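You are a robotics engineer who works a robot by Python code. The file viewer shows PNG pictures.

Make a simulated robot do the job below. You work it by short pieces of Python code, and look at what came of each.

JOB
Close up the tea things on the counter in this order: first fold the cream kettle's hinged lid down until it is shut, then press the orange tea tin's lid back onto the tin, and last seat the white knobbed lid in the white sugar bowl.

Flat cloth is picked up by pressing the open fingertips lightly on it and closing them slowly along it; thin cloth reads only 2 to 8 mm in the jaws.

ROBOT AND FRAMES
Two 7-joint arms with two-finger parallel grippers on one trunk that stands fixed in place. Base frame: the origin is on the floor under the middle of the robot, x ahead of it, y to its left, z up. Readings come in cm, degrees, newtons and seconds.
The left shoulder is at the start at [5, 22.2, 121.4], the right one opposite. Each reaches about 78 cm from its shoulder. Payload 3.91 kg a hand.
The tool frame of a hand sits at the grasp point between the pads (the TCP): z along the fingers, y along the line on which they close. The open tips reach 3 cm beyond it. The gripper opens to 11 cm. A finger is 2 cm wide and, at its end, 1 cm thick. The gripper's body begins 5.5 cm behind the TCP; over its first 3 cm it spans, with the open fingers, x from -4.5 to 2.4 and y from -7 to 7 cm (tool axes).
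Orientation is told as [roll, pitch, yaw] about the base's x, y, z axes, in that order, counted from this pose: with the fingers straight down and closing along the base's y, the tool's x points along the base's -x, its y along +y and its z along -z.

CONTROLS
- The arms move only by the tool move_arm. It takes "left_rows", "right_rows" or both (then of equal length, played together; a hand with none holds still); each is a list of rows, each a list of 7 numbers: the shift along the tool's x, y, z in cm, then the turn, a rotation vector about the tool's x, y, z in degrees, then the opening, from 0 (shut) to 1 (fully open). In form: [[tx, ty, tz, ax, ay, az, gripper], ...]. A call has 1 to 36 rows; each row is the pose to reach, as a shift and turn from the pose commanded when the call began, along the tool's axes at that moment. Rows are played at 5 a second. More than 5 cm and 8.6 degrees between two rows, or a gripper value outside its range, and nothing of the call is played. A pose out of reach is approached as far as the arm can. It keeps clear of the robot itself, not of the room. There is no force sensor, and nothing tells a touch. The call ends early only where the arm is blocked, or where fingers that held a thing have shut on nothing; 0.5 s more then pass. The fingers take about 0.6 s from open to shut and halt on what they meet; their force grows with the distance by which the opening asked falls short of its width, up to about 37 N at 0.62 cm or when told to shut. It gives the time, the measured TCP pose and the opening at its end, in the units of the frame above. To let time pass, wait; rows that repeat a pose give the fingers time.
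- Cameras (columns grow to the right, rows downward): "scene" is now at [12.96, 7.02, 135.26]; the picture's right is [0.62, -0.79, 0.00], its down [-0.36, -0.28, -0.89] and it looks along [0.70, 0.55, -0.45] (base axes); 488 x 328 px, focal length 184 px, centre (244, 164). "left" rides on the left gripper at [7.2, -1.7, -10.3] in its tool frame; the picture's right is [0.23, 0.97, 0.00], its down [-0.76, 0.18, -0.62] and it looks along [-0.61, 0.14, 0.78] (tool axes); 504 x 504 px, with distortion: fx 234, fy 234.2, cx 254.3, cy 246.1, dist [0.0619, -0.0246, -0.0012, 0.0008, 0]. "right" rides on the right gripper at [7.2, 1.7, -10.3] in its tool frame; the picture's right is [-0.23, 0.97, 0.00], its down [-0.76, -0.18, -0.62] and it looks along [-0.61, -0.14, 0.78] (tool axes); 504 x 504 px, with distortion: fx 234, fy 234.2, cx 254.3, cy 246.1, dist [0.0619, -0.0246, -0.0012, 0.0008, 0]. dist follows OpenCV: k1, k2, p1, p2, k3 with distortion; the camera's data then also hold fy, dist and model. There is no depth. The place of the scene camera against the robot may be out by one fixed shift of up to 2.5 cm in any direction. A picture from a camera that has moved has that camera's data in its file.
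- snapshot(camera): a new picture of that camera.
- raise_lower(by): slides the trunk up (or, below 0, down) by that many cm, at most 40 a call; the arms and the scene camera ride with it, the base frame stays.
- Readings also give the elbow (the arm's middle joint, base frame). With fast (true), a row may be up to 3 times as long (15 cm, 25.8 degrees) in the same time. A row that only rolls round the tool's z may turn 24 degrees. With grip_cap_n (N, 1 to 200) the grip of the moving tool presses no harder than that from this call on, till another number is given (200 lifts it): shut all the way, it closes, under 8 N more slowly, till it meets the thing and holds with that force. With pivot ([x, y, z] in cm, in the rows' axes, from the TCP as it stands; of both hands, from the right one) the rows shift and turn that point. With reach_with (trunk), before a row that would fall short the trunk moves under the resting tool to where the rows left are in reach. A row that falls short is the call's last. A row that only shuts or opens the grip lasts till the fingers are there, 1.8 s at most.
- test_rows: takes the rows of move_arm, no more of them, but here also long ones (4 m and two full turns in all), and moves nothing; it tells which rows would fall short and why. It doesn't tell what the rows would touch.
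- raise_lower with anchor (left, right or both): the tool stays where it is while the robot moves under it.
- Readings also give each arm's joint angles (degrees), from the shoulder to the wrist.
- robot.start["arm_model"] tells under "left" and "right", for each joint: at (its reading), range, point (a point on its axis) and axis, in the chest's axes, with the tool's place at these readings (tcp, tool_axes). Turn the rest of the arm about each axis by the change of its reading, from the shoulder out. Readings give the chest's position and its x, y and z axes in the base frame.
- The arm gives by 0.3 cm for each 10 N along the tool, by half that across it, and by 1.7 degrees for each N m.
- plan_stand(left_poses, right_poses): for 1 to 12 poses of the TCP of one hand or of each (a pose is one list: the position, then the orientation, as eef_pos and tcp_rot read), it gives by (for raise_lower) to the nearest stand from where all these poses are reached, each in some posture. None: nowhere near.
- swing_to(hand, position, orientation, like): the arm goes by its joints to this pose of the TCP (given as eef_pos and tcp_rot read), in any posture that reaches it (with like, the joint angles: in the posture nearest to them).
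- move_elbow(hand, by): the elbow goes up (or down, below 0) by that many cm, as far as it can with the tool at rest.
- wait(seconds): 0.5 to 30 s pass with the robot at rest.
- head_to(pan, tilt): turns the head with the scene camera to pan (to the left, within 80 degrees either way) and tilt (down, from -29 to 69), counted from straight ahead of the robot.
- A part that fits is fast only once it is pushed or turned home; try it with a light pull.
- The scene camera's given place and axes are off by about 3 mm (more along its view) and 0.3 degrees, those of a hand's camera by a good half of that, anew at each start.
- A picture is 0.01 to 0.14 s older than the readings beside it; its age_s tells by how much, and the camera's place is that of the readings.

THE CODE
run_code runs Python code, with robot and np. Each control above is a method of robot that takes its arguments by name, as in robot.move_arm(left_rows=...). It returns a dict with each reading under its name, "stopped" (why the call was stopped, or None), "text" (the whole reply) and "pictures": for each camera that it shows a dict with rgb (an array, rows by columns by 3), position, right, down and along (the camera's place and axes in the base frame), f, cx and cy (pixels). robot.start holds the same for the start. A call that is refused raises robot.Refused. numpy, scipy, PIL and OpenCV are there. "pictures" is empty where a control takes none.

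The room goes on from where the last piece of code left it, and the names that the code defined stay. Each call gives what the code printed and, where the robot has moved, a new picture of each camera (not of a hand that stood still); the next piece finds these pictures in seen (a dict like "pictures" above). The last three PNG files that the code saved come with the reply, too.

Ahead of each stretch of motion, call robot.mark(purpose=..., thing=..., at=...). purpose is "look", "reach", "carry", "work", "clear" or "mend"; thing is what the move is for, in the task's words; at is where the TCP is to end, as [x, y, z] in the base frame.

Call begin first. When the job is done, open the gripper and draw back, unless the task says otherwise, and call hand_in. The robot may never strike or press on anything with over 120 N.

Request:
begin()

```text
The code runs in /workdir/runs/start0.
time_s: 0.0
left_eef_pos: [19.61, 27.93, 127.16]
left_tcp_rot: [0.0, 0.0, -0.2]
left_grip_width: 11.02
left_joint angles: [24.8, 122.6, 24.3, 128.0, -32.8, 104.4, -134.4]
left_elbow: [-0.46, 46.94, 137.37]
right_eef_pos: [27.91, 0.35, 138.31]
right_tcp_rot: [0.1, 0.0, 0.0]
right_grip_width: 10.98
right_joint angles: [159.0, 8.7, -106.7, 77.7, 156.8, -103.1, 66.5]
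right_elbow: [16.17, -24.86, 148.77]
trunk travel left (down, up): [-45.6, 2.6]
chest position: [-0.02, -0.13, 121.37]
chest axes: [[1.0, 0.0, 0.0], [0.0, 1.0, 0.0], [0.0, 0.0, 1.0]]
head pan, tilt: [38.1, 27.0]
at 0 s; pictures: scene, right, left
```

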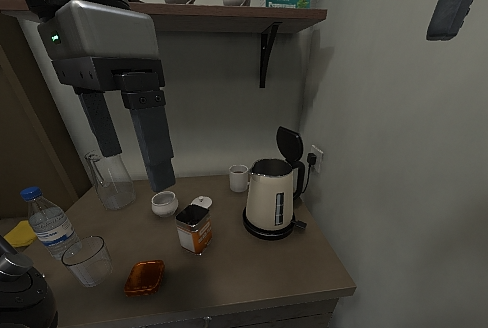

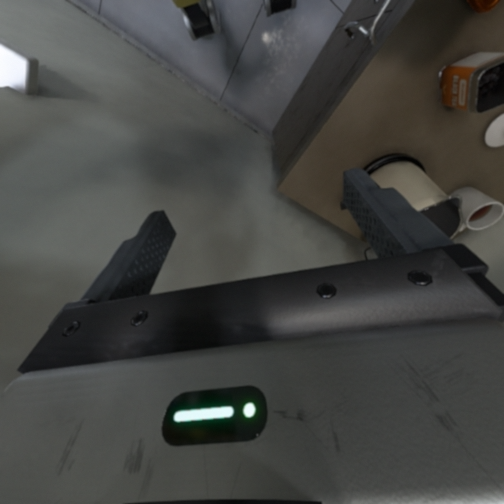

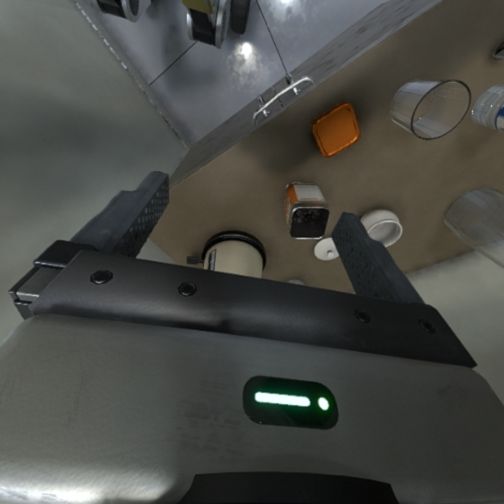

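```python
from PIL import Image
import cv2, json
S=robot.start
print(S.keys())
for k,v in S.items():
    if k not in('pictures','text'): print(k,v)
for k,p in S['pictures'].items():
    print(k,{a:(b if a!='rgb' else b.shape) for a,b in p.items()})
def save(p,name,s=3,box=None):
    im=Image.fromarray(p['rgb'] if isinstance(p,dict) else p)
    if box: im=im.crop(box)
    im=im.resize((int(im.width*s),int(im.height*s)),Image.BICUBIC)
    im.save(name)
P0=S['pictures']
save(P0['scene'],'a.png',3)
save(P0['left'],'b.png',4,(170,60,504,320))
save(P0['right'],'c.png',4,(270,0,504,290))
```

```text
dict_keys(['stopped', 'text', 'time_s', 'left_eef_pos', 'left_tcp_rot', 'left_grip_width', 'left_joint angles', 'left_elbow', 'right_eef_pos', 'right_tcp_rot', 'right_grip_width', 'right_joint angles', 'right_elbow', 'trunk travel left (down, up)', 'chest position', 'chest axes', 'head pan, tilt', 'pictures', 'arm_model'])
stopped None
time_s 0.0
left_eef_pos [19.61, 27.93, 127.16]
left_tcp_rot [0.0, 0.0, -0.2]
left_grip_width 11.02
left_joint angles [24.8, 122.6, 24.3, 128.0, -32.8, 104.4, -134.4]
left_elbow [-0.46, 46.94, 137.37]
right_eef_pos [27.91, 0.35, 138.31]
right_tcp_rot [0.1, 0.0, 0.0]
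right_grip_width 10.98
right_joint angles [159.0, 8.7, -106.7, 77.7, 156.8, -103.1, 66.5]
right_elbow [16.17, -24.86, 148.77]
trunk travel left (down, up) [-45.6, 2.6]
chest position [-0.02, -0.13, 121.37]
chest axes [[1.0, 0.0, 0.0], [0.0, 1.0, 0.0], [0.0, 0.0, 1.0]]
head pan, tilt [38.1, 27.0]
arm_model {'left': {'at': [24.83, 122.65, 24.26, 127.96, -32.76, 104.4, -134.41], 'range': [[-66.0, 170.0], [-23.0, 147.0], [-147.0, 147.0], [2.0, 144.0], [-164.0, 164.0], [-115.0, 115.0], [-172.0, 172.0]], 'point': [[5.0, 15.78, 0.0], [5.0, 22.22, 0.0], [2.98, 29.74, 4.37], [-0.38, 46.84, 15.96], [6.35, 41.51, 19.88], [19.61, 27.95, 24.74], [19.61, 27.95, 19.24]], 'axis': [[0.0, -1.0, 0.0], [0.9076, 0.0, 0.4199], [0.2265, -0.842, -0.4896], [0.6952, 0.4918, -0.5243], [-0.6772, 0.6927, -0.2482], [0.7151, 0.6991, -0.0002], [0.0005, -0.0003, 1.0]], 'slides': [False, False, False, False, False, False, False], 'tcp': [19.6, 27.95, 5.74], 'tool_axes': [[-1.0, 0.001, 0.0005], [0.001, 1.0, 0.0003], [-0.0005, 0.0003, -1.0]]}, 'right': {'at': [158.99, 8.66, -106.74, 77.68, 156.82, -103.1, 66.51], 'range': [[-66.0, 170.0], [-23.0, 147.0], [-147.0, 147.0], [2.0, 144.0], [-164.0, 164.0], [-115.0, 115.0], [-172.0, 172.0]], 'point': [[5.0, -15.78, 0.0], [5.0, -22.22, 0.0], [8.16, -23.57, 8.24], [16.19, -24.81, 27.53], [20.33, -17.28, 31.42], [27.94, 0.2, 35.87], [27.94, 0.21, 30.37]], 'axis': [[0.0, -1.0, 0.0], [0.9335, 0.0, -0.3585], [0.3544, -0.1505, 0.9229], [-0.8785, 0.2847, 0.3837], [0.3888, 0.8928, 0.2276], [0.9169, -0.3991, -0.0005], [-0.0001, 0.0011, -1.0]], 'slides': [False, False, False, False, False, False, False], 'tcp': [27.94, 0.22, 16.87], 'tool_axes': [[-1.0, 0.0006, 0.0001], [0.0006, 1.0, 0.0011], [-0.0001, 0.0011, -1.0]]}}
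scene {'position': array([ 12.96,   7.02, 135.26]), 'right': array([ 0.617, -0.787,  0.   ]), 'down': array([-0.3578, -0.2805, -0.8907]), 'along': array([ 0.7009,  0.5495, -0.4546]), 'f': 184.4, 'cx': 244.0, 'cy': 164.0, 'age_s': 0.124, 'rgb': (328, 488, 3)}
right {'position': array([ 20.53,   1.8 , 148.67]), 'right': array([2.278e-01, 9.737e-01, 9.000e-04]), 'down': array([ 0.7624, -0.179 ,  0.6218]), 'along': array([ 0.6056, -0.141 , -0.7832]), 'f': 234.0, 'cx': 254.3, 'cy': 246.1, 'fy': 234.2, 'dist': array([ 0.0619, -0.0246, -0.0012,  0.0008,  0.    ]), 'model': 'radial', 'age_s': 0.129, 'rgb': (504, 504, 3)}
left {'position': array([ 12.22,  26.35, 137.55]), 'right': array([-2.263e-01,  9.741e-01,  1.000e-04]), 'down': array([0.7619, 0.1769, 0.623 ]), 'along': array([ 0.6068,  0.1411, -0.7822]), 'f': 234.0, 'cx': 254.3, 'cy': 246.1, 'fy': 234.2, 'dist': array([ 0.0619, -0.0246, -0.0012,  0.0008,  0.    ]), 'model': 'radial', 'age_s': 0.126, 'rgb': (504, 504, 3)}
at 0 s; pictures: a.png, b.png, c.png
```

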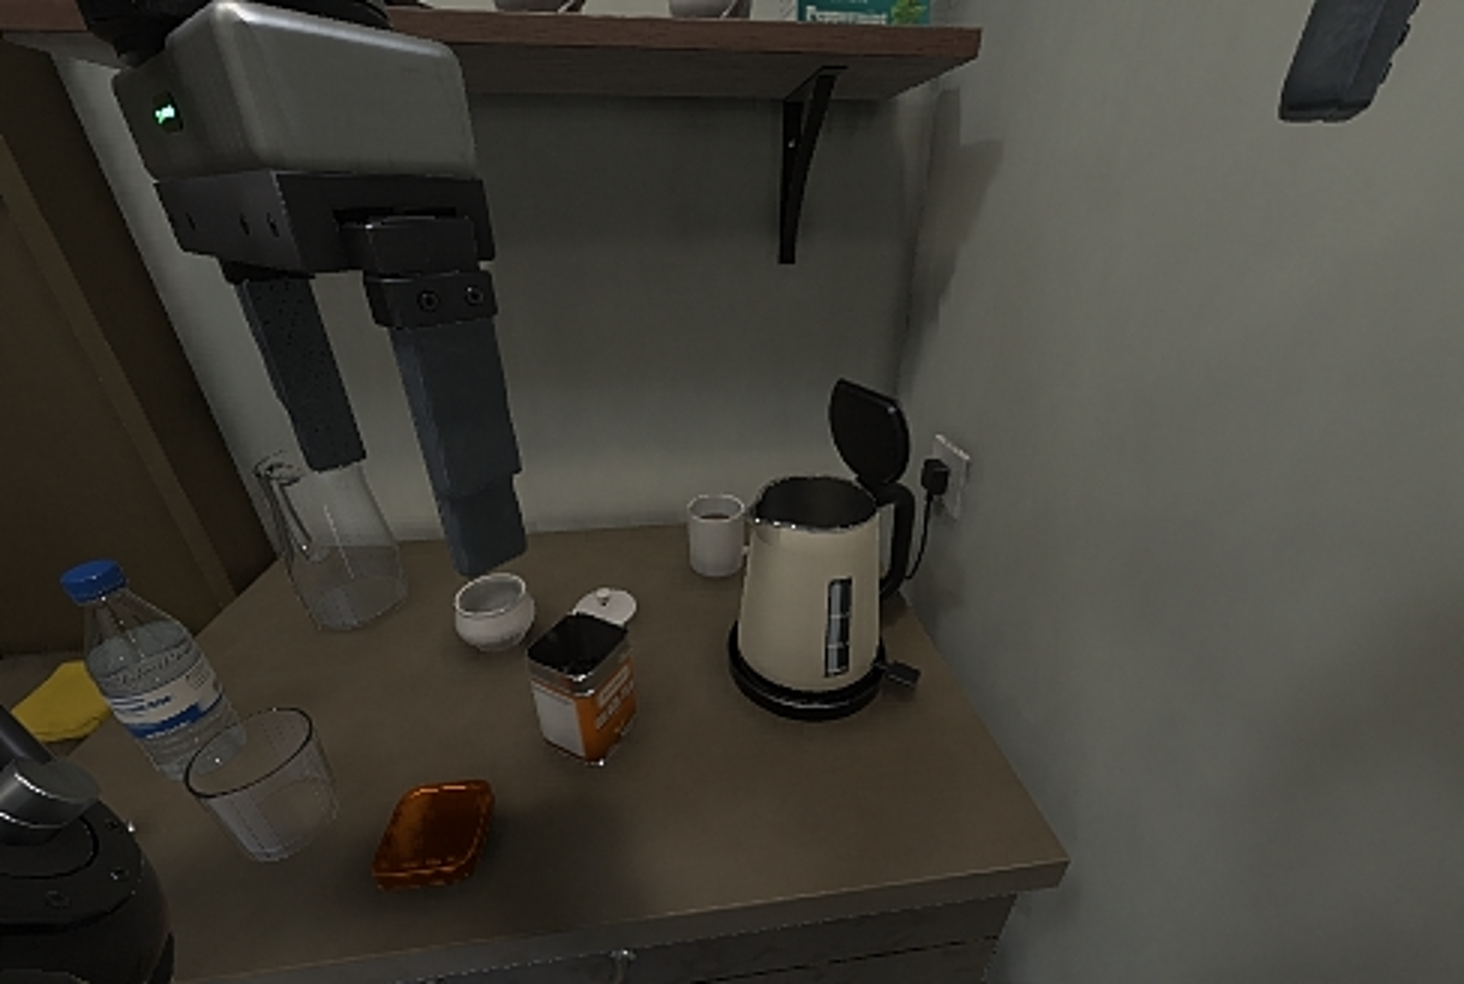

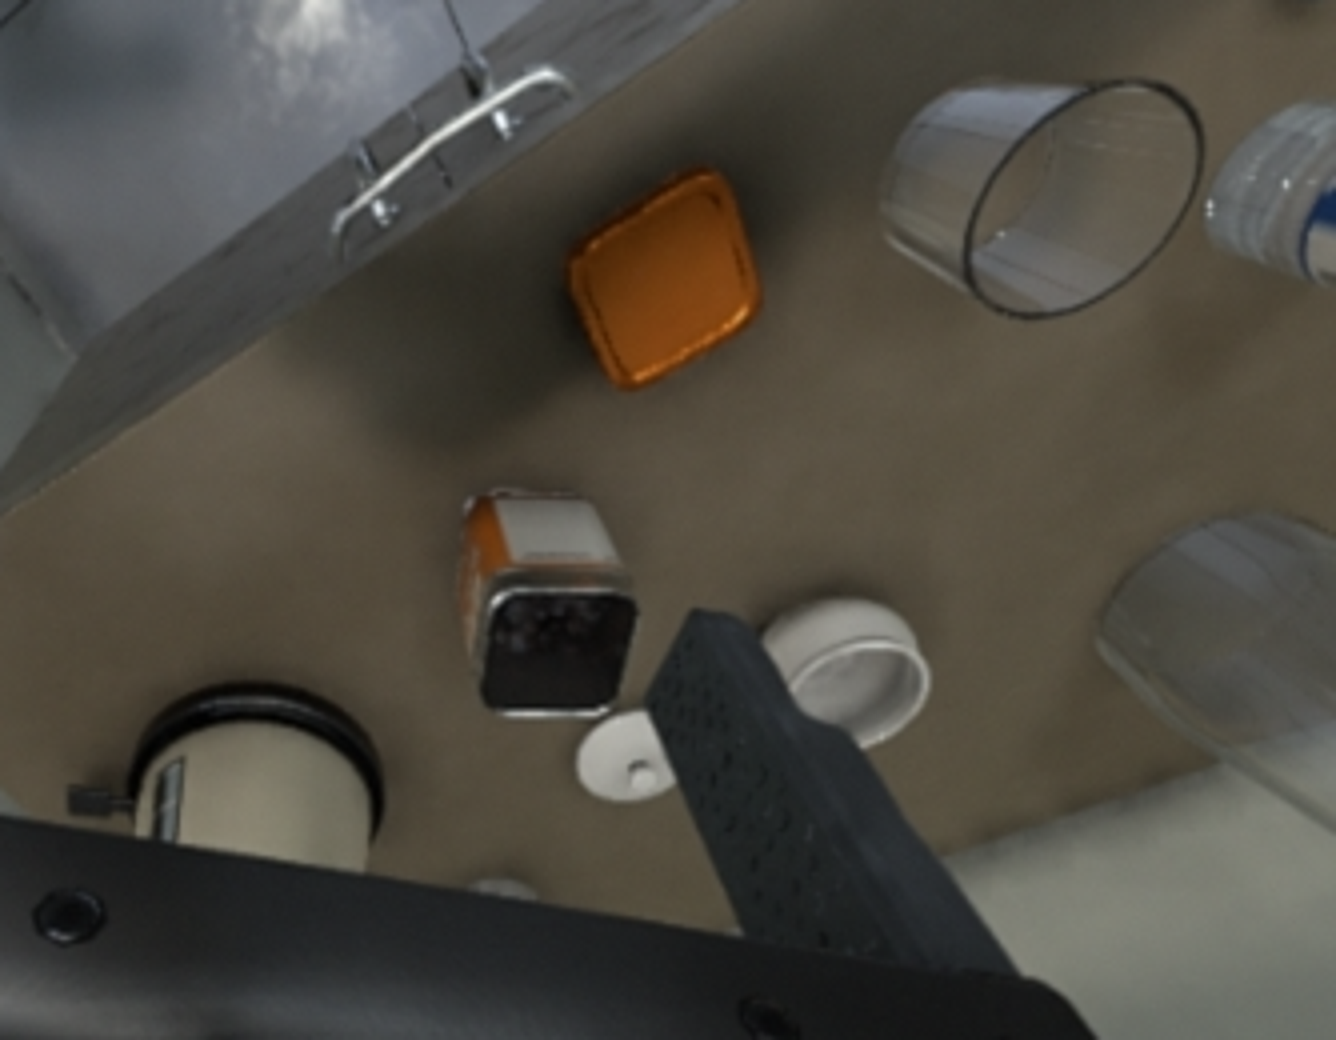

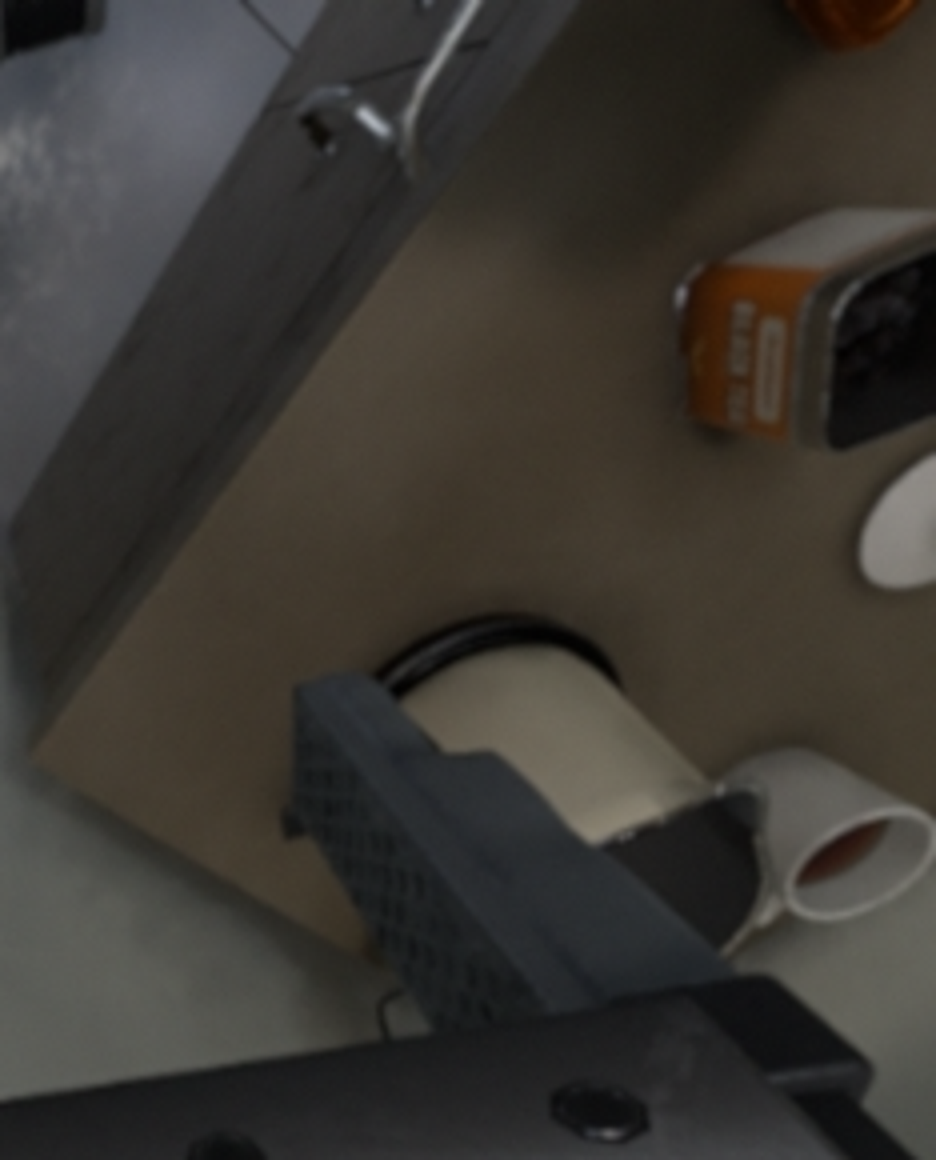

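```python
from scipy.spatial.transform import Rotation as Rot
from scipy.optimize import least_squares
from PIL import ImageDraw
def K(p): return np.array([[p['f'],0,p['cx']],[0,p.get('fy',p['f']),p['cy']],[0,0,1.]])
def D(p): return np.array(p.get('dist',np.zeros(5)),float)
def CR(p): return np.array([p['right'],p['down'],p['along']],float)
def ray(p,uv):
    x=cv2.undistortPoints(np.array([[uv]],float),K(p),D(p))[0,0]
    d=CR(p).T@np.array([x[0],x[1],1]); return np.array(p['position'],float),d/np.linalg.norm(d)
def proj(p,X):
    X=np.atleast_2d(np.array(X,float)); c=(X-np.array(p['position']))@CR(p).T
    return cv2.projectPoints(c,np.zeros(3),np.zeros(3),K(p),D(p))[0][:,0]
def onz(p,uv,z):
    o,d=ray(p,uv); return o+d*(z-o[2])/d[2]
def tri(*obs):
    A=np.zeros((3,3));b=np.zeros(3)
    rs=[ray(p,uv) for p,uv in obs]
    for o,d in rs:
        M=np.eye(3)-np.outer(d,d);A+=M;b+=M@o
    X=np.linalg.solve(A,b)
    return X.round(2),[round(float(np.linalg.norm(np.cross(X-o,d))),2) for o,d in rs]
def avg(cam,n=6):
    ps=[robot.snapshot(camera=cam)['pictures'][cam] for i in range(n)]
    p=dict(ps[-1]); p['rgb']=np.mean([q['rgb'].astype(float) for q in ps],0).round().astype(np.uint8); return p
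def view(p,name,box,s=8,g=0.7,grid=10,lines=None,pts=None):
    a=(255*(p['rgb']/255.)**g).astype(np.uint8)
    im=Image.fromarray(a).crop(box); im=im.resize((int(im.width*s),int(im.height*s)),Image.BICUBIC)
    d=ImageDraw.Draw(im)
    T=lambda u,v:((u-box[0]+.5)*s,(v-box[1]+.5)*s)
    if grid:
        for u in range((box[0]//grid+1)*grid,box[2],grid):
            x,_=T(u,0); d.line([(x,0),(x,8)],fill='yellow'); d.text((x+2,8),str(u),fill='yellow')
            for v in range((box[1]//grid+1)*grid,box[3],grid):
                x,y=T(u,v); d.ellipse([x-1,y-1,x+1,y+1],fill='cyan')
        for v in range((box[1]//grid+1)*grid,box[3],grid):
            _,y=T(0,v); d.line([(0,y),(8,y)],fill='yellow'); d.text((10,y-5),str(v),fill='yellow')
    for L,c in (lines or []):
        d.line([T(*q) for q in proj(p,L)],fill=c,width=1)
    for q in (pts if pts is not None else []):
        x,y=T(*q); d.ellipse([x-2,y-2,x+2,y+2],outline='red')
    im.save(name)
A0={c:avg(c) for c in('scene','left','right')}
view(A0['scene'],'a.png',(220,115,335,250),9)
view(A0['scene'],'b.png',(115,180,230,305),9)
```

```text
at 0 s; pictures: a.png, b.png
```

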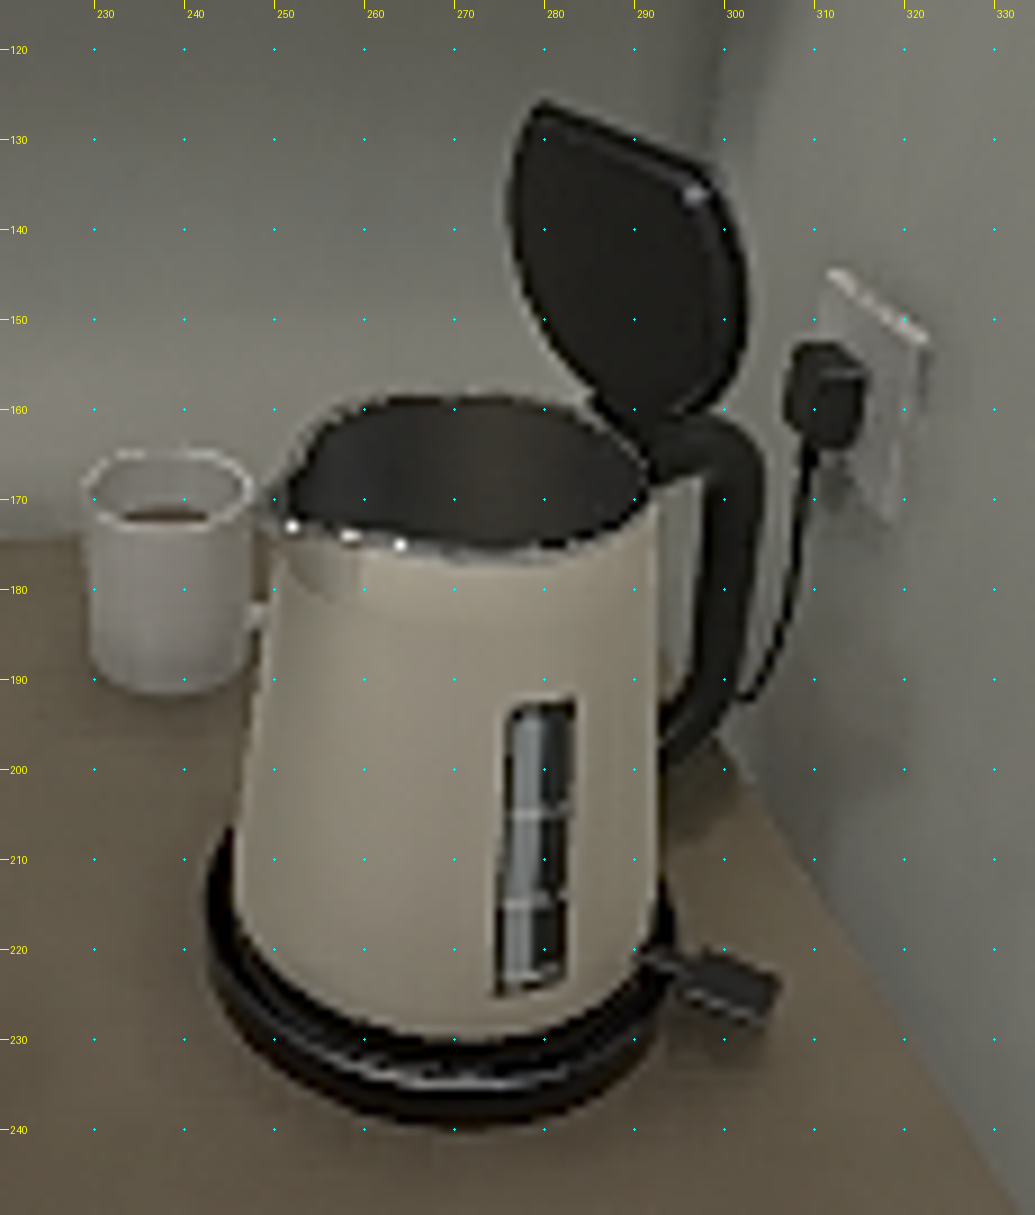

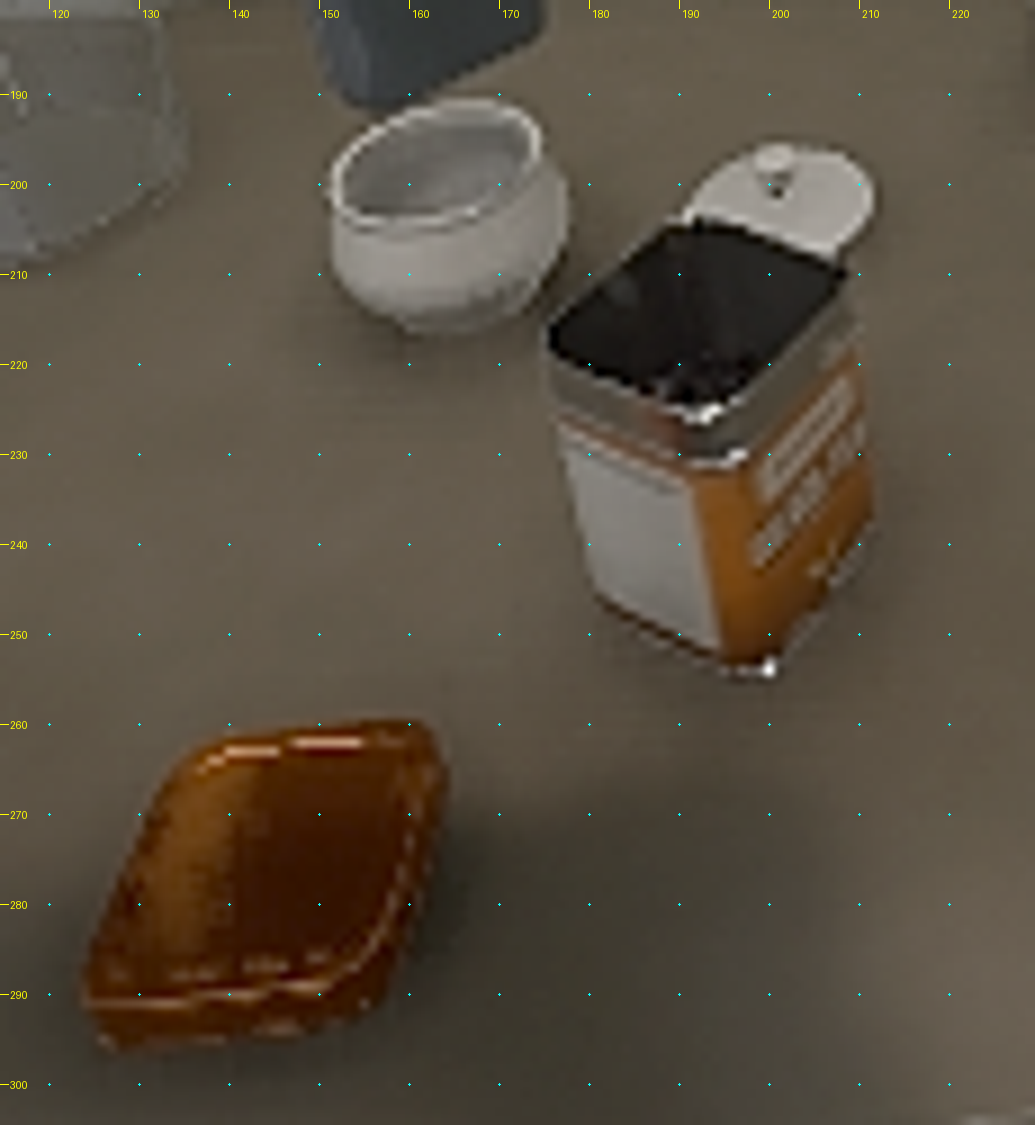

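```python
view(A0['left'],'a.png',(275,90,415,275),7)
view(A0['right'],'b.png',(330,30,504,250),6)
view(A0['left'],'c.png',(160,170,290,290),7)
```

```text
at 0 s; pictures: a.png, b.png, c.png
```

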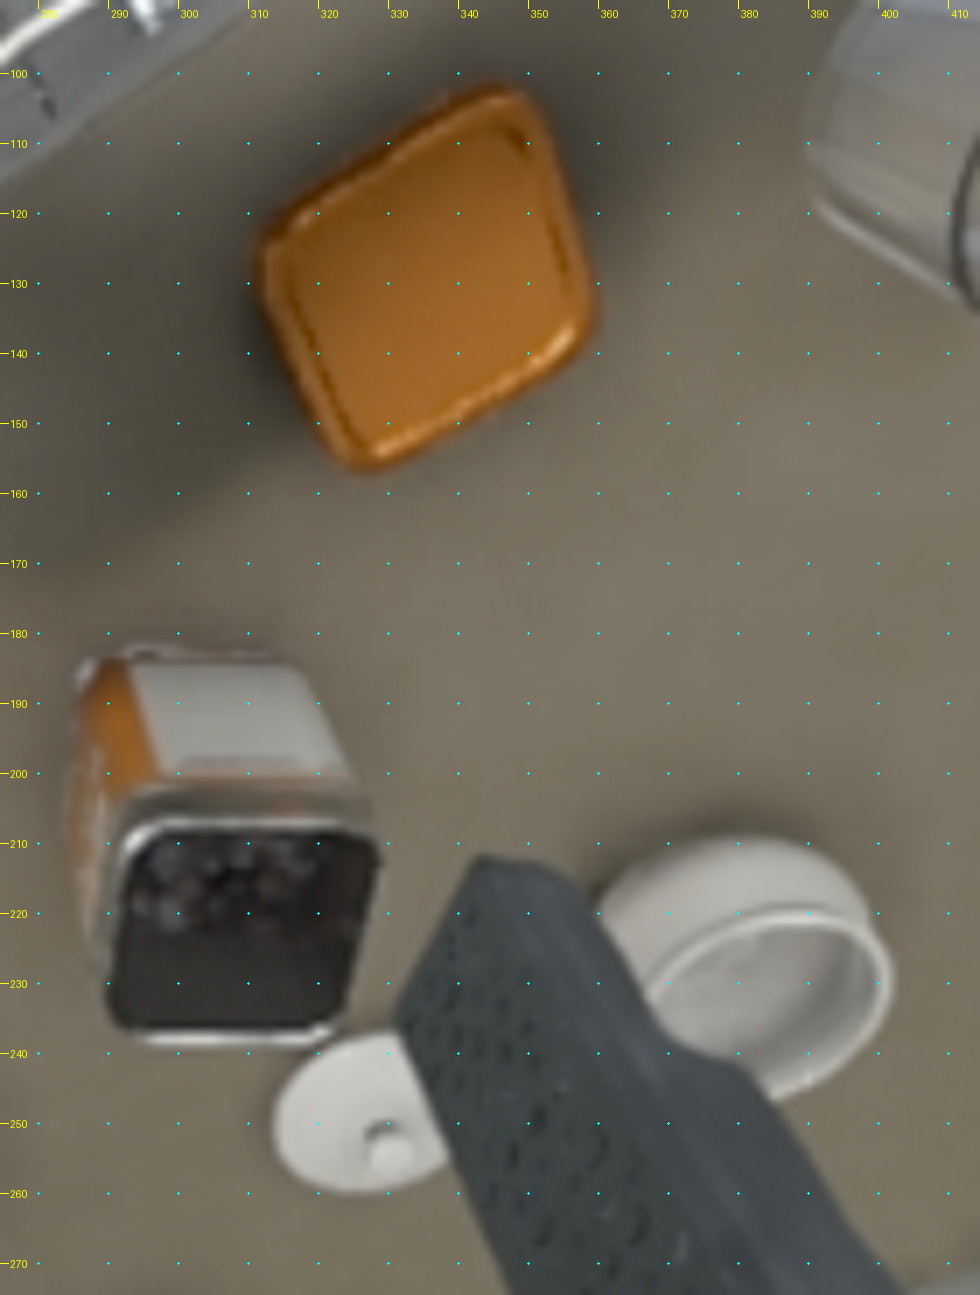

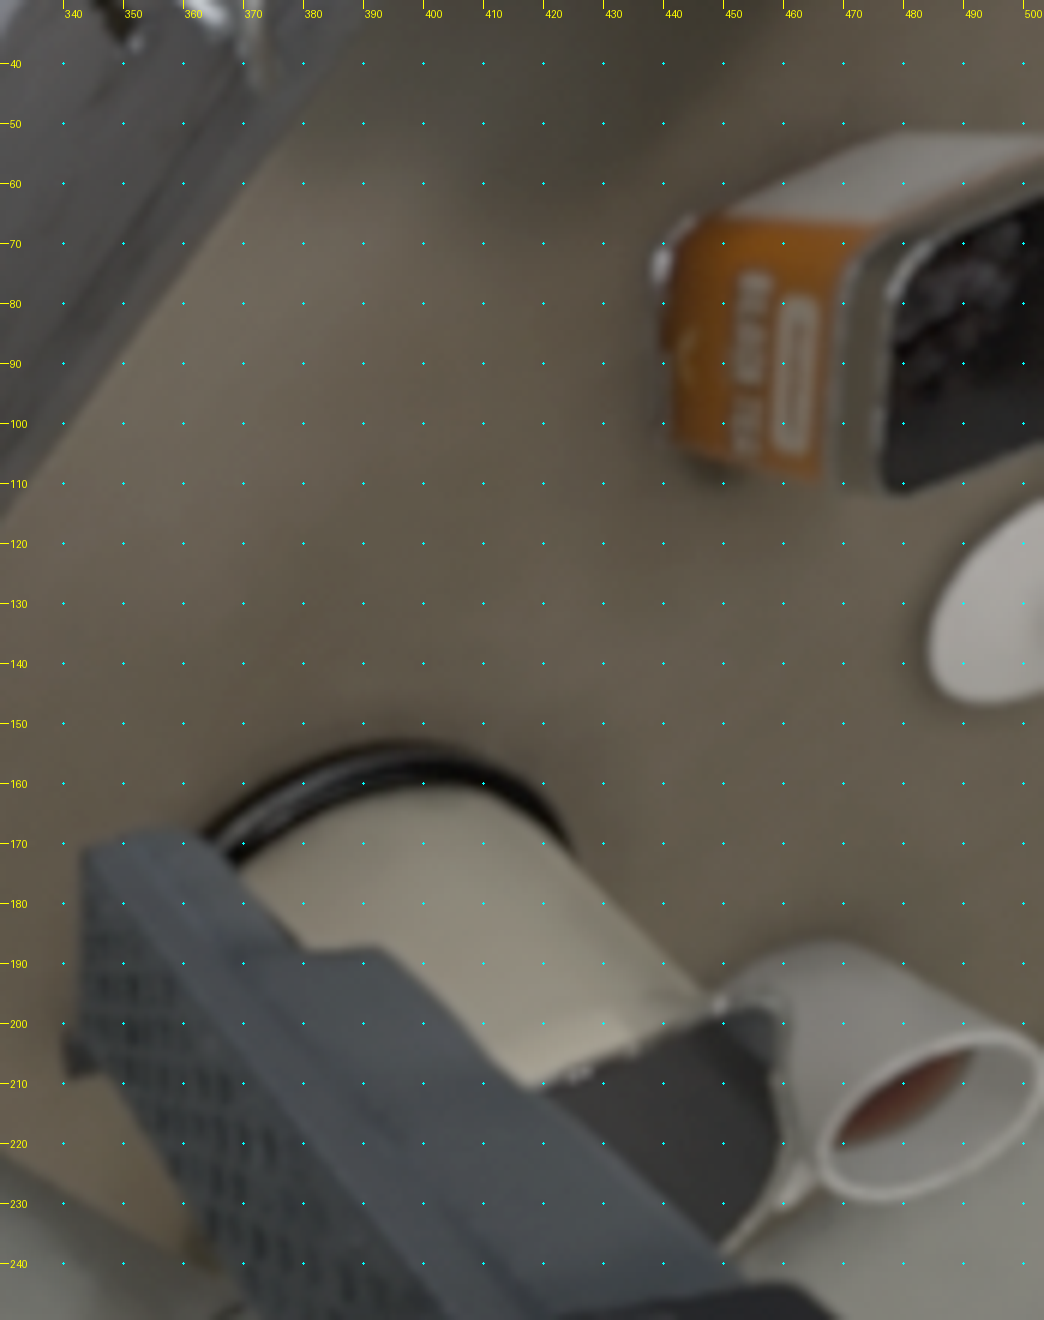

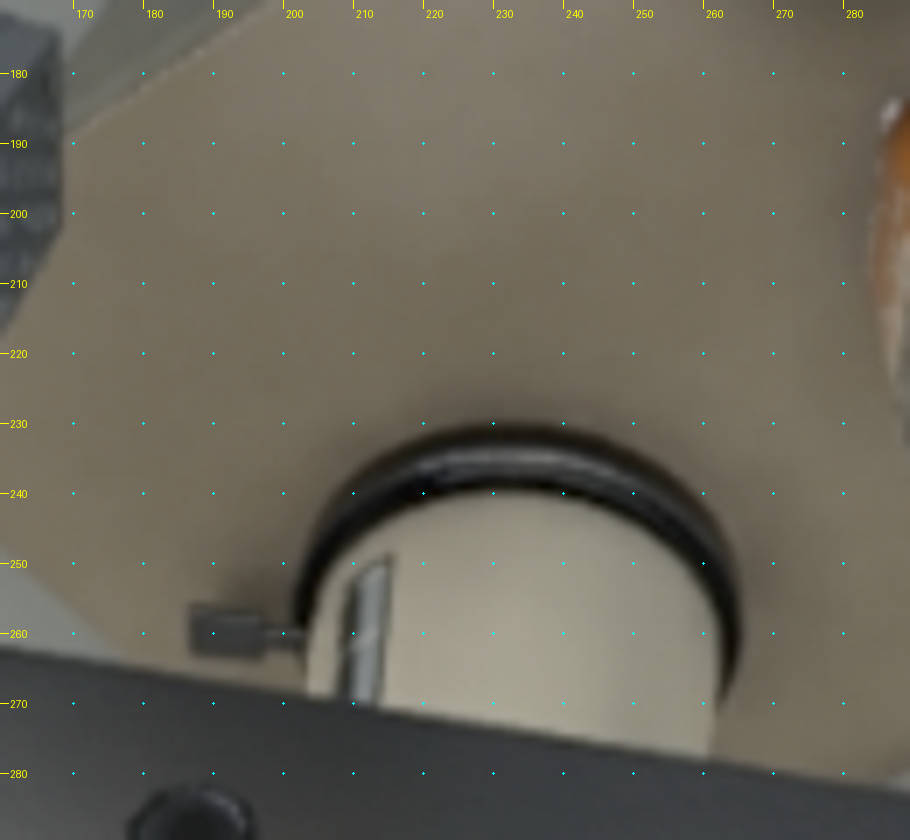

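```python
s,l,r=A0['scene'],A0['left'],A0['right']
C={'lab_bn':[(194.5,251.5),(292.5,184.5),(449.5,65.3)],
'lab_tn':[(191.3,233.3),(297.5,201.5),(476.5,67)],
'lab_bf':[(180.3,245),(317,184.5),(479,51.8)],
'rim_n':[(193,225.5),(293,209),(480,75)],
'rim_r':[(209,209.5),(291,236.5),(477,111.5)],
'sw':[(306.3,223.5),(186.5,263),(340.5,209)],
'sw2':[(304,228),(186.5,256),None],
'knob':[(200.6,197),(330.5,254.5),None],
'corner':[(356,287),None,(278,188)],
'mug':[(238.2,169),None,(484.5,215.3)],
'gauge':[(274.5,225.3),(215.5,248.7),None],
'lidc':[(145,274),(335.5,130),None],
'bowl':[(163,197.3),(383.5,233.5),None],
'spout':[(248.5,171),None,(458,196)]}
for k,v in C.items():
    if v[1] and v[2]: print(k,tri((l,v[1]),(r,v[2])))
def sh(p,d):
    q=dict(p);q['position']=np.array(p['position'])+d;return q
def tri0(*obs):
    A=np.zeros((3,3));b=np.zeros(3)
    for o,d in [ray(p,uv) for p,uv in obs]:
        M=np.eye(3)-np.outer(d,d);A+=M;b+=M@o
    return np.linalg.solve(A,b)
def res(d):
    out=[]
    for k,v in C.items():
        obs=[(p,uv) for p,uv in zip((sh(s,d),l,r),v) if uv]
        X=tri0(*obs)
        for p,uv in obs: out+=list(proj(p,X)[0]-uv)
    return np.array(out)
f=least_squares(res,np.zeros(3),diff_step=None,x_scale=1);print(f.x,np.std(f.fun),np.std(res(np.zeros(3))))
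DS=f.x
s2=sh(s,DS)
for k,v in C.items():
    print(k,tri(*[(p,uv) for p,uv in zip((s2,l,r),v) if uv]))
```

```text
lab_bn (array([31.59, 39.55, 87.92]), [0.13, 0.13])
lab_tn (array([31.62, 39.56, 95.61]), [0.22, 0.22])
lab_bf (array([30.69, 45.13, 87.2 ]), [0.11, 0.11])
rim_n (array([32.32, 38.59, 98.09]), [0.04, 0.04])
rim_r (array([38.5 , 40.24, 97.89]), [0.23, 0.23])
sw (array([58.65, 18.07, 90.12]), [0.26, 0.26])
[-0.40481256 -0.13663425 -1.74350418] 0.5083685713961673 1.7713696090906919
lab_bn (array([31.6 , 39.57, 87.86]), [0.02, 0.14, 0.12])
lab_tn (array([31.75, 39.76, 95.01]), [0.21, 0.33, 0.19])
lab_bf (array([30.69, 45.15, 87.17]), [0.02, 0.11, 0.1])
rim_n (array([32.22, 38.66, 98.02]), [0.25, 0.16, 0.09])
rim_r (array([38.58, 40.2 , 97.89]), [0.16, 0.22, 0.27])
sw (array([58.54, 18.06, 90.36]), [0.13, 0.21, 0.32])
sw2 (array([56.54, 18.01, 90.15]), [0.12, 0.12])
knob (array([47.22, 55.19, 90.18]), [0.03, 0.03])
corner (array([49.26,  1.85, 87.54]), [0.04, 0.04])
mug (array([64.59, 50.69, 96.42]), [0.07, 0.07])
gauge (array([51.17, 25.27, 91.22]), [0.05, 0.05])
lidc (array([19.64, 43.98, 88.05]), [0.12, 0.12])
bowl (array([36.55, 62.47, 92.99]), [0.05, 0.05])
spout (array([ 49.04,  33.76, 108.13]), [0.11, 0.11])
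at 0 s; pictures: none, as the robot has not moved
```

```python
ZC=87.0
def fitc(P):
    P=np.array(P)[:,:2]
    f=least_squares(lambda c:np.linalg.norm(P-c[:2],axis=1)-c[2],list(P.mean(0))+[5]);return f.x.round(2),np.std(f.fun).round(2)
print('base l',fitc([onz(l,q,ZC) for q in [(202.5,251),(207,241),(214,235),(222,231.3),(232,230),(243,231.7),(253,237),(261,245)]]))
print('base s',fitc([onz(s2,q,ZC) for q in [(243,222),(248,231),(255,236),(263,239),(272,240),(282,238),(290,233)]]))
print('base r',fitc([onz(r,q,ZC) for q in [(364,168),(375,159.5),(386,154.5),(398,152.6),(410,155),(419,161)]]))
rim=[(253,164),(258,160.3),(265,158.5),(273,158.3),(281,159.7),(287,162.5),(291.5,168),(289,173),(282,175.5),(273,176),(264,175),(258,174)]
for z in (106,107,108,109): print(z,fitc([onz(s2,q,z) for q in rim]))
for n,q in dict(corner=(356,287),edge=(100,321.5),sidefar=(300,197),back1=(225,174.5),back2=(135,180),backl=(93,186),left=(65,212),glass=(92,276),bottle=(66,250),jug=(120,200)).items(): print(n,onz(s2,q,ZC).round(1))
view(s,'a.png',(130,0,380,180),5,grid=20)
```

```text
base l (array([56.02, 30.42,  8.63]), np.float64(0.07))
base s (array([55.99, 30.31,  8.8 ]), np.float64(0.02))
base r (array([56.26, 30.55,  9.1 ]), np.float64(0.05))
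106 (array([59.06, 32.12,  6.21]), np.float64(0.17))
107 (array([57.37, 31.2 ,  5.98]), np.float64(0.17))
108 (array([55.68, 30.29,  5.76]), np.float64(0.16))
109 (array([53.99, 29.37,  5.53]), np.float64(0.16))
corner [49.7  1.8 87. ]
edge [ 9.2 42.3 87. ]
sidefar [75.  26.6 87. ]
back1 [69.3 63.5 87. ]
back2 [39.2 93.5 87. ]
backl [ 25.2 103.1  87. ]
left [13.2 90.9 87. ]
glass [11.4 54.9 87. ]
bottle [ 9.3 69.9 87. ]
jug [28.6 82.7 87. ]
at 0 s; pictures: a.png
```

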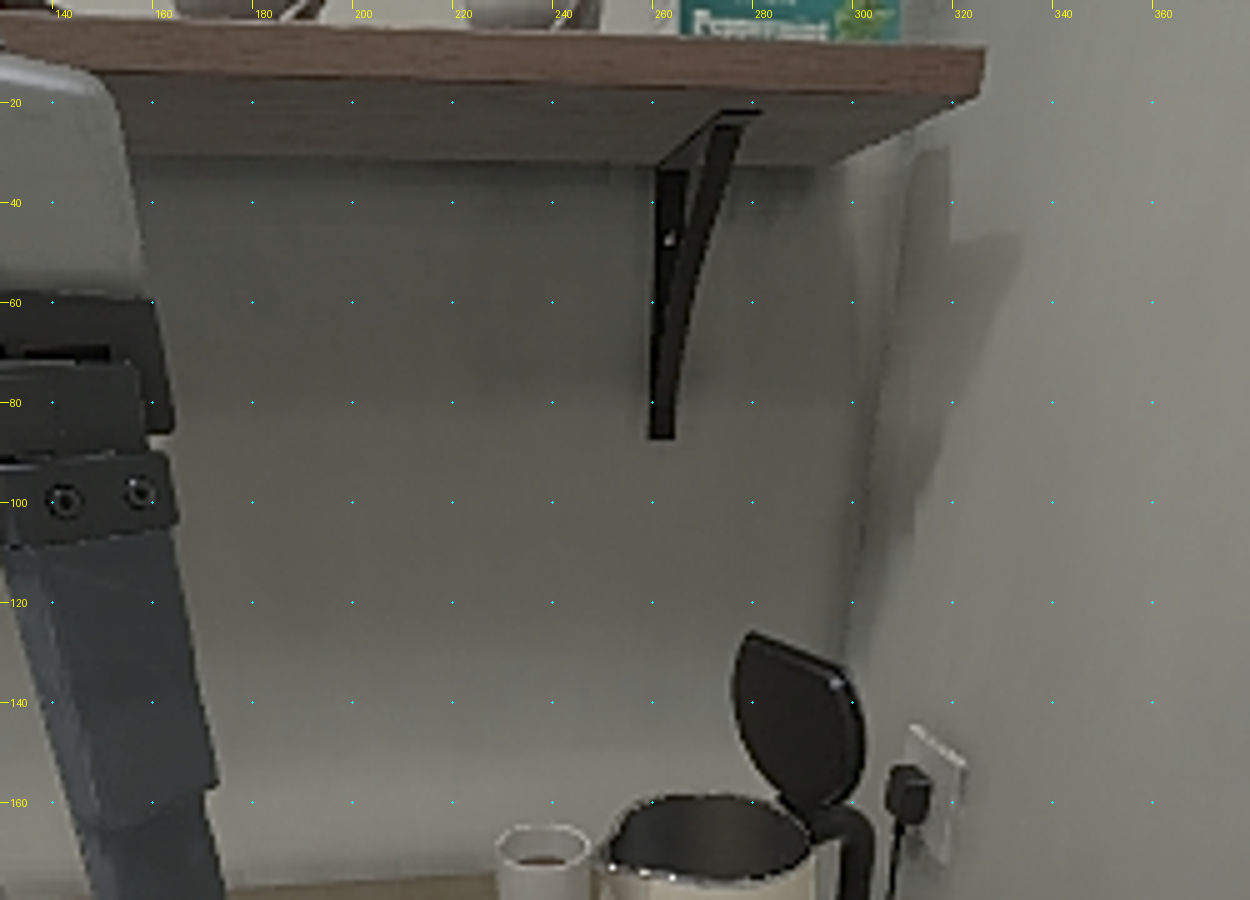

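```python
def onplane(p,uv,n,c):
    o,d=ray(p,uv);n=np.array(n,float);return o+d*(c-n@o)/(n@d)
b=onplane(s2,(295,33),[1,1,0],132.8);print('shelf back',b)
print('shelf front',onz(s2,(325,19),b[2]),onz(s2,(200,15.5),b[2]))
print('bracket',onplane(s2,(262,87),[1,1,0],132.8))
print('wall corner',onplane(s2,(300,120),[1,1,0],132.8))
print('socket',onplane(s2,(312,145),[1,-1,0],49),onplane(s2,(322,152),[1,-1,0],49),onplane(s2,(319,173),[1,-1,0],49))
KC=np.array([56.0,30.4,107.8])
for az in (-24,-28,-32):
    h=np.array([np.cos(np.radians(az)),np.sin(np.radians(az)),0]);n=np.array([-h[1],h[0],0])
    print(az)
    for nm,q in dict(top=(288.5,129.5),hinge=(290,162),hand_top=(298,161),hand_out=(303,170),spout=(248.5,171)).items():
        X=onplane(s2,q,n,n@KC);print('  ',nm,X.round(1),((X-KC)@h).round(1))
# silhouette fit
from scipy.spatial import ConvexHull
sil=np.array([(279.3,125.7),(277.3,129),(276,134),(275.8,139),(276.7,144),(278.5,150),(281.5,155),(285,158.7),(297.5,160),(301,157),(302.7,151),(302.6,145),(301.6,139.5),(299.7,135),(297.5,132.6),(289,129.2),(284,127.2)])
def lidpts(az,ang,R,cut,hr,hz,th=0.9):
    h=np.array([np.cos(np.radians(az)),np.sin(np.radians(az)),0]);n=np.array([-h[1],h[0],0]);z=np.array([0,0,1.])
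    H=KC+h*hr+z*hz
    a=np.radians(ang);u=-h*np.cos(a)+z*np.sin(a);w=h*np.sin(a)+z*np.cos(a)
    t=np.linspace(0,2*np.pi,181)
    P=H+np.outer(hr+np.minimum(R*np.cos(t),cut),u)+np.outer(R*np.sin(t),n)
    return np.vstack([P-w*th/2,P+w*th/2])
def sd(poly,q):
    H=ConvexHull(poly);return (H.equations[:,:2]@q.T+H.equations[:,2:]).max(0)
for th in (0.6,1.0,1.4):
    f=least_squares(lambda x:np.r_[sd(proj(s2,lidpts(*x,th)),sil),0.3*(x[5]-0.5),0.5*(x[2]-5.7)],[-27,95,5.7,4,6.3,0.5]);print(th,f.x.round(2),np.std(f.fun))
view(s2,'a.png',(220,115,335,250),9,lines=[(lidpts(*f.x,th),'red')])
```

```text
shelf back [ 89.57805692  43.22194308 145.70654176]
shelf front [ 74.71240848  27.930204   145.70654176] [ 51.61894582  51.57871951 145.70654176]
bracket [ 81.35255737  51.44744263 127.27019143]
wall corner [ 94.24873573  38.55126427 113.2058837 ]
socket [ 74.32431357  25.32431357 110.29932749] [ 69.44565587  20.44565587 110.61199065] [ 68.88886894  19.88886894 103.48795118]
-24
   top [ 60.5  28.4 118.5] 4.9
   hinge [ 62.4  27.6 107.7] 7.0
   hand_top [ 65.5  26.2 107.3] 10.4
   hand_out [ 68.2  25.  103.2] 13.3
   spout [ 48.7  33.6 108.4] -8.0
-28
   top [ 60.1  28.2 118.6] 4.6
   hinge [ 61.8  27.3 108. ] 6.6
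   hand_top [ 64.6  25.8 107.7] 9.7
   hand_out [ 66.9  24.6 103.9] 12.4
   spout [ 49.2  34.  108. ] -7.7
-32
   top [ 59.7  28.1 118.7] 4.4
   hinge [ 61.3  27.1 108.3] 6.2
   hand_top [ 63.8  25.6 108.1] 9.1
   hand_out [ 65.9  24.2 104.4] 11.6
   spout [ 49.7  34.3 107.7] -7.5
0.6 [-24.71  82.71   5.75   4.23   6.02   0.59] 0.17699043768372608
1.0 [-26.15  81.63   5.66   4.19   6.03   0.63] 0.2310391073011204
1.4 [-27.68  80.55   5.6    4.03   6.05   0.73] 0.2910175630268721
at 0 s; pictures: a.png
```

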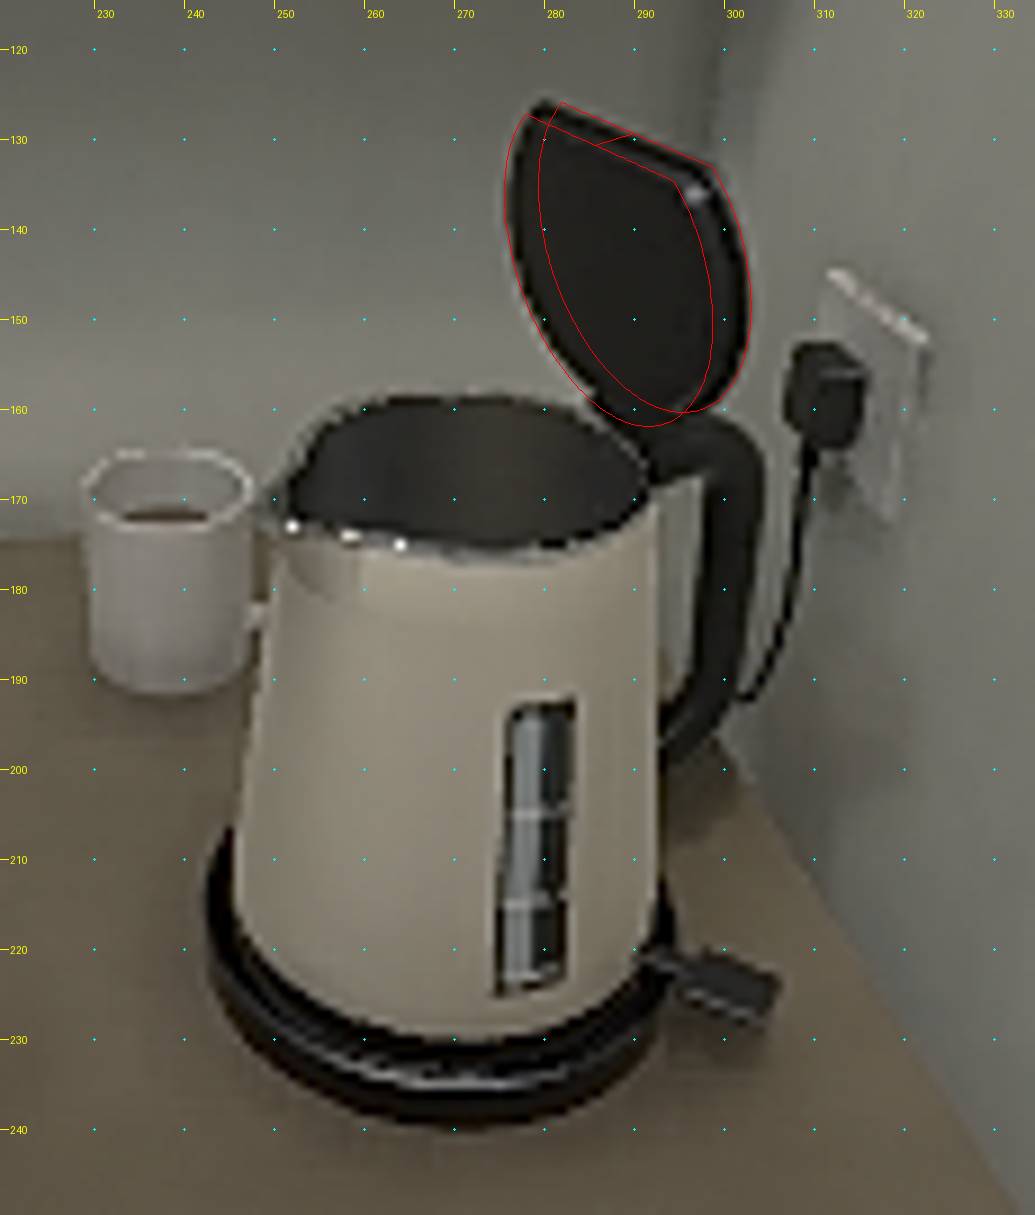

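```python
from scipy.spatial.transform import Slerp
from scipy.ndimage import gaussian_filter1d
R0=np.diag([-1.,1,-1])
def RM(rpy): return Rot.from_euler('xyz',rpy,degrees=True).as_matrix()@R0
def RPY(R): return Rot.from_matrix(R@R0).as_euler('xyz',degrees=True)
CMD={'p':np.array(S['left_eef_pos']),'R':RM([0,0,-0.1]),'g':1.0}
def path(wps,v=3.5,w=6.5,blend=1.5,n=None):
    # wps: (pos,R,grip); smooth eased rows from the commanded pose
    W=[(CMD['p'],CMD['R'],CMD['g'])]+[(np.array(p,float),R,g) for p,R,g in wps]
    t=[0]
    for a,b in zip(W,W[1:]):
        t.append(t[-1]+max(np.linalg.norm(b[0]-a[0])/v,np.degrees(Rot.from_matrix(a[1].T@b[1]).magnitude())/w,1e-3))
    t=np.array(t);T=t[-1];tt=np.linspace(0,T,801)
    Rs=Slerp(t,Rot.from_matrix([x[1] for x in W]))(tt)
    X=np.c_[np.array([np.interp(tt,t,[x[0][i] for x in W]) for i in range(3)]).T,(Rot.from_matrix(W[0][1]).inv()*Rs).as_rotvec(),np.interp(tt,t,[x[2] for x in W])]
    if blend and len(W)>2:
        E=np.vstack([2*X[0]-X[:0:-1],X,2*X[-1]-X[-2::-1]])
        X=gaussian_filter1d(E,min(blend/v/T*800,180),axis=0)[800:1601]
    n=n or max(2,int(np.ceil(T+2)))
    k=np.arange(1,n+1);sp=np.minimum(1,np.minimum(k,n+1-k)/3.);u=np.cumsum(sp)/sp.sum()*T
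    Y=np.array([np.interp(u,tt,X[:,i]) for i in range(7)]).T
    return [(y[:3],W[0][1]@Rot.from_rotvec(y[3:6]).as_matrix(),float(np.clip(y[6],0,1))) for y in Y]
def rows(ps):
    return [[float(x) for x in np.r_[CMD['R'].T@(p-CMD['p']),Rot.from_matrix(CMD['R'].T@R).as_rotvec(degrees=True),g]] for p,R,g in ps]
def test(ps): print(len(ps),'rows:',robot.test_rows(left_rows=rows(ps))['text'])
def go(ps,**kw):
    global LAST
    o=robot.move_arm(left_rows=rows(ps),**kw);LAST=o
    CMD.update(p=np.array(ps[-1][0],float),R=ps[-1][1],g=ps[-1][2])
    print('stopped',o['stopped'],'| cmd',CMD['p'].round(2),RPY(CMD['R']).round(1))
    print({k:o[k] for k in o if k.startswith('left') or k in('time_s','chest position')})
    if o['stopped']: print(o['text'])
    return o
az=-26;h=np.array([np.cos(np.radians(az)),np.sin(np.radians(az)),0]);Z=np.array([0,0,1.])
RK=RM([0,-15,-26]);TIP=np.array([1,0,3.])
pre=KC+h*7.0;pre[2]=121.3;pre=pre-RK@TIP;print(pre)
ps=path([(pre+[-8,0.5,1.2],RM([0,-14,-24]),0),(pre,RK,0)],v=4)
for p,R,g in ps: print(p.round(1),RPY(R).round(0),round(g,2),(p+R@TIP).round(1))
test(ps)
for c in ([-4.5,-7,-5.5],[-6,-7,-12]): q=pre+RK@np.array(c);print('wall gap',(48-(q[0]-q[1]))/2**.5)
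```

```text
[ 62.46185166  27.24834437 124.45659652]
[ 20.9  27.9 127.1] [-0. -1. -1.] 0.96 [ 19.9  27.9 124.1]
[ 23.5  27.9 127. ] [-0. -2. -3.] 0.89 [ 22.6  27.9 124. ]
[ 27.4  27.9 126.8] [-1. -3. -5.] 0.78 [ 26.6  27.9 123.8]
[ 31.3  27.9 126.7] [-1. -5. -8.] 0.66 [ 30.6  27.9 123.6]
[ 35.2  27.8 126.5] [ -1.  -6. -11.] 0.55 [ 34.6  27.9 123.4]
[ 39.1  27.8 126.3] [ -1.  -8. -13.] 0.44 [ 38.6  27.9 123.2]
[ 43.   27.8 126.1] [ -1.  -9. -16.] 0.33 [ 42.6  27.9 123. ]
[ 46.9  27.8 126. ] [ -1. -11. -19.] 0.22 [ 46.5  27.9 122.8]
[ 50.8  27.8 125.8] [ -0. -13. -21.] 0.1 [ 50.5  27.9 122.7]
[ 54.7  27.7 125.6] [ -0. -14. -24.] 0.01 [ 54.5  27.8 122.4]
[ 58.6  27.5 125. ] [ -0. -15. -25.] 0.0 [ 58.4  27.6 121.9]
[ 61.2  27.3 124.6] [ -0. -15. -26.] 0.0 [ 61.   27.4 121.5]
[ 62.5  27.2 124.5] [ -0. -15. -26.] 0.0 [ 62.3  27.3 121.3]
13 rows: left hand would fall short: row 10, 11, 12, 13 (row 10: joint 1, 7 at its end (1 is at the shoulder); short by 1.6 cm and 1.0 degrees; another posture of the arm reaches the last pose; with reach_with the robot looks for a place from which the rows are in reach)
wall gap 3.998535151780613
wall gap 4.219252331280982
at 0 s; pictures: scene
```

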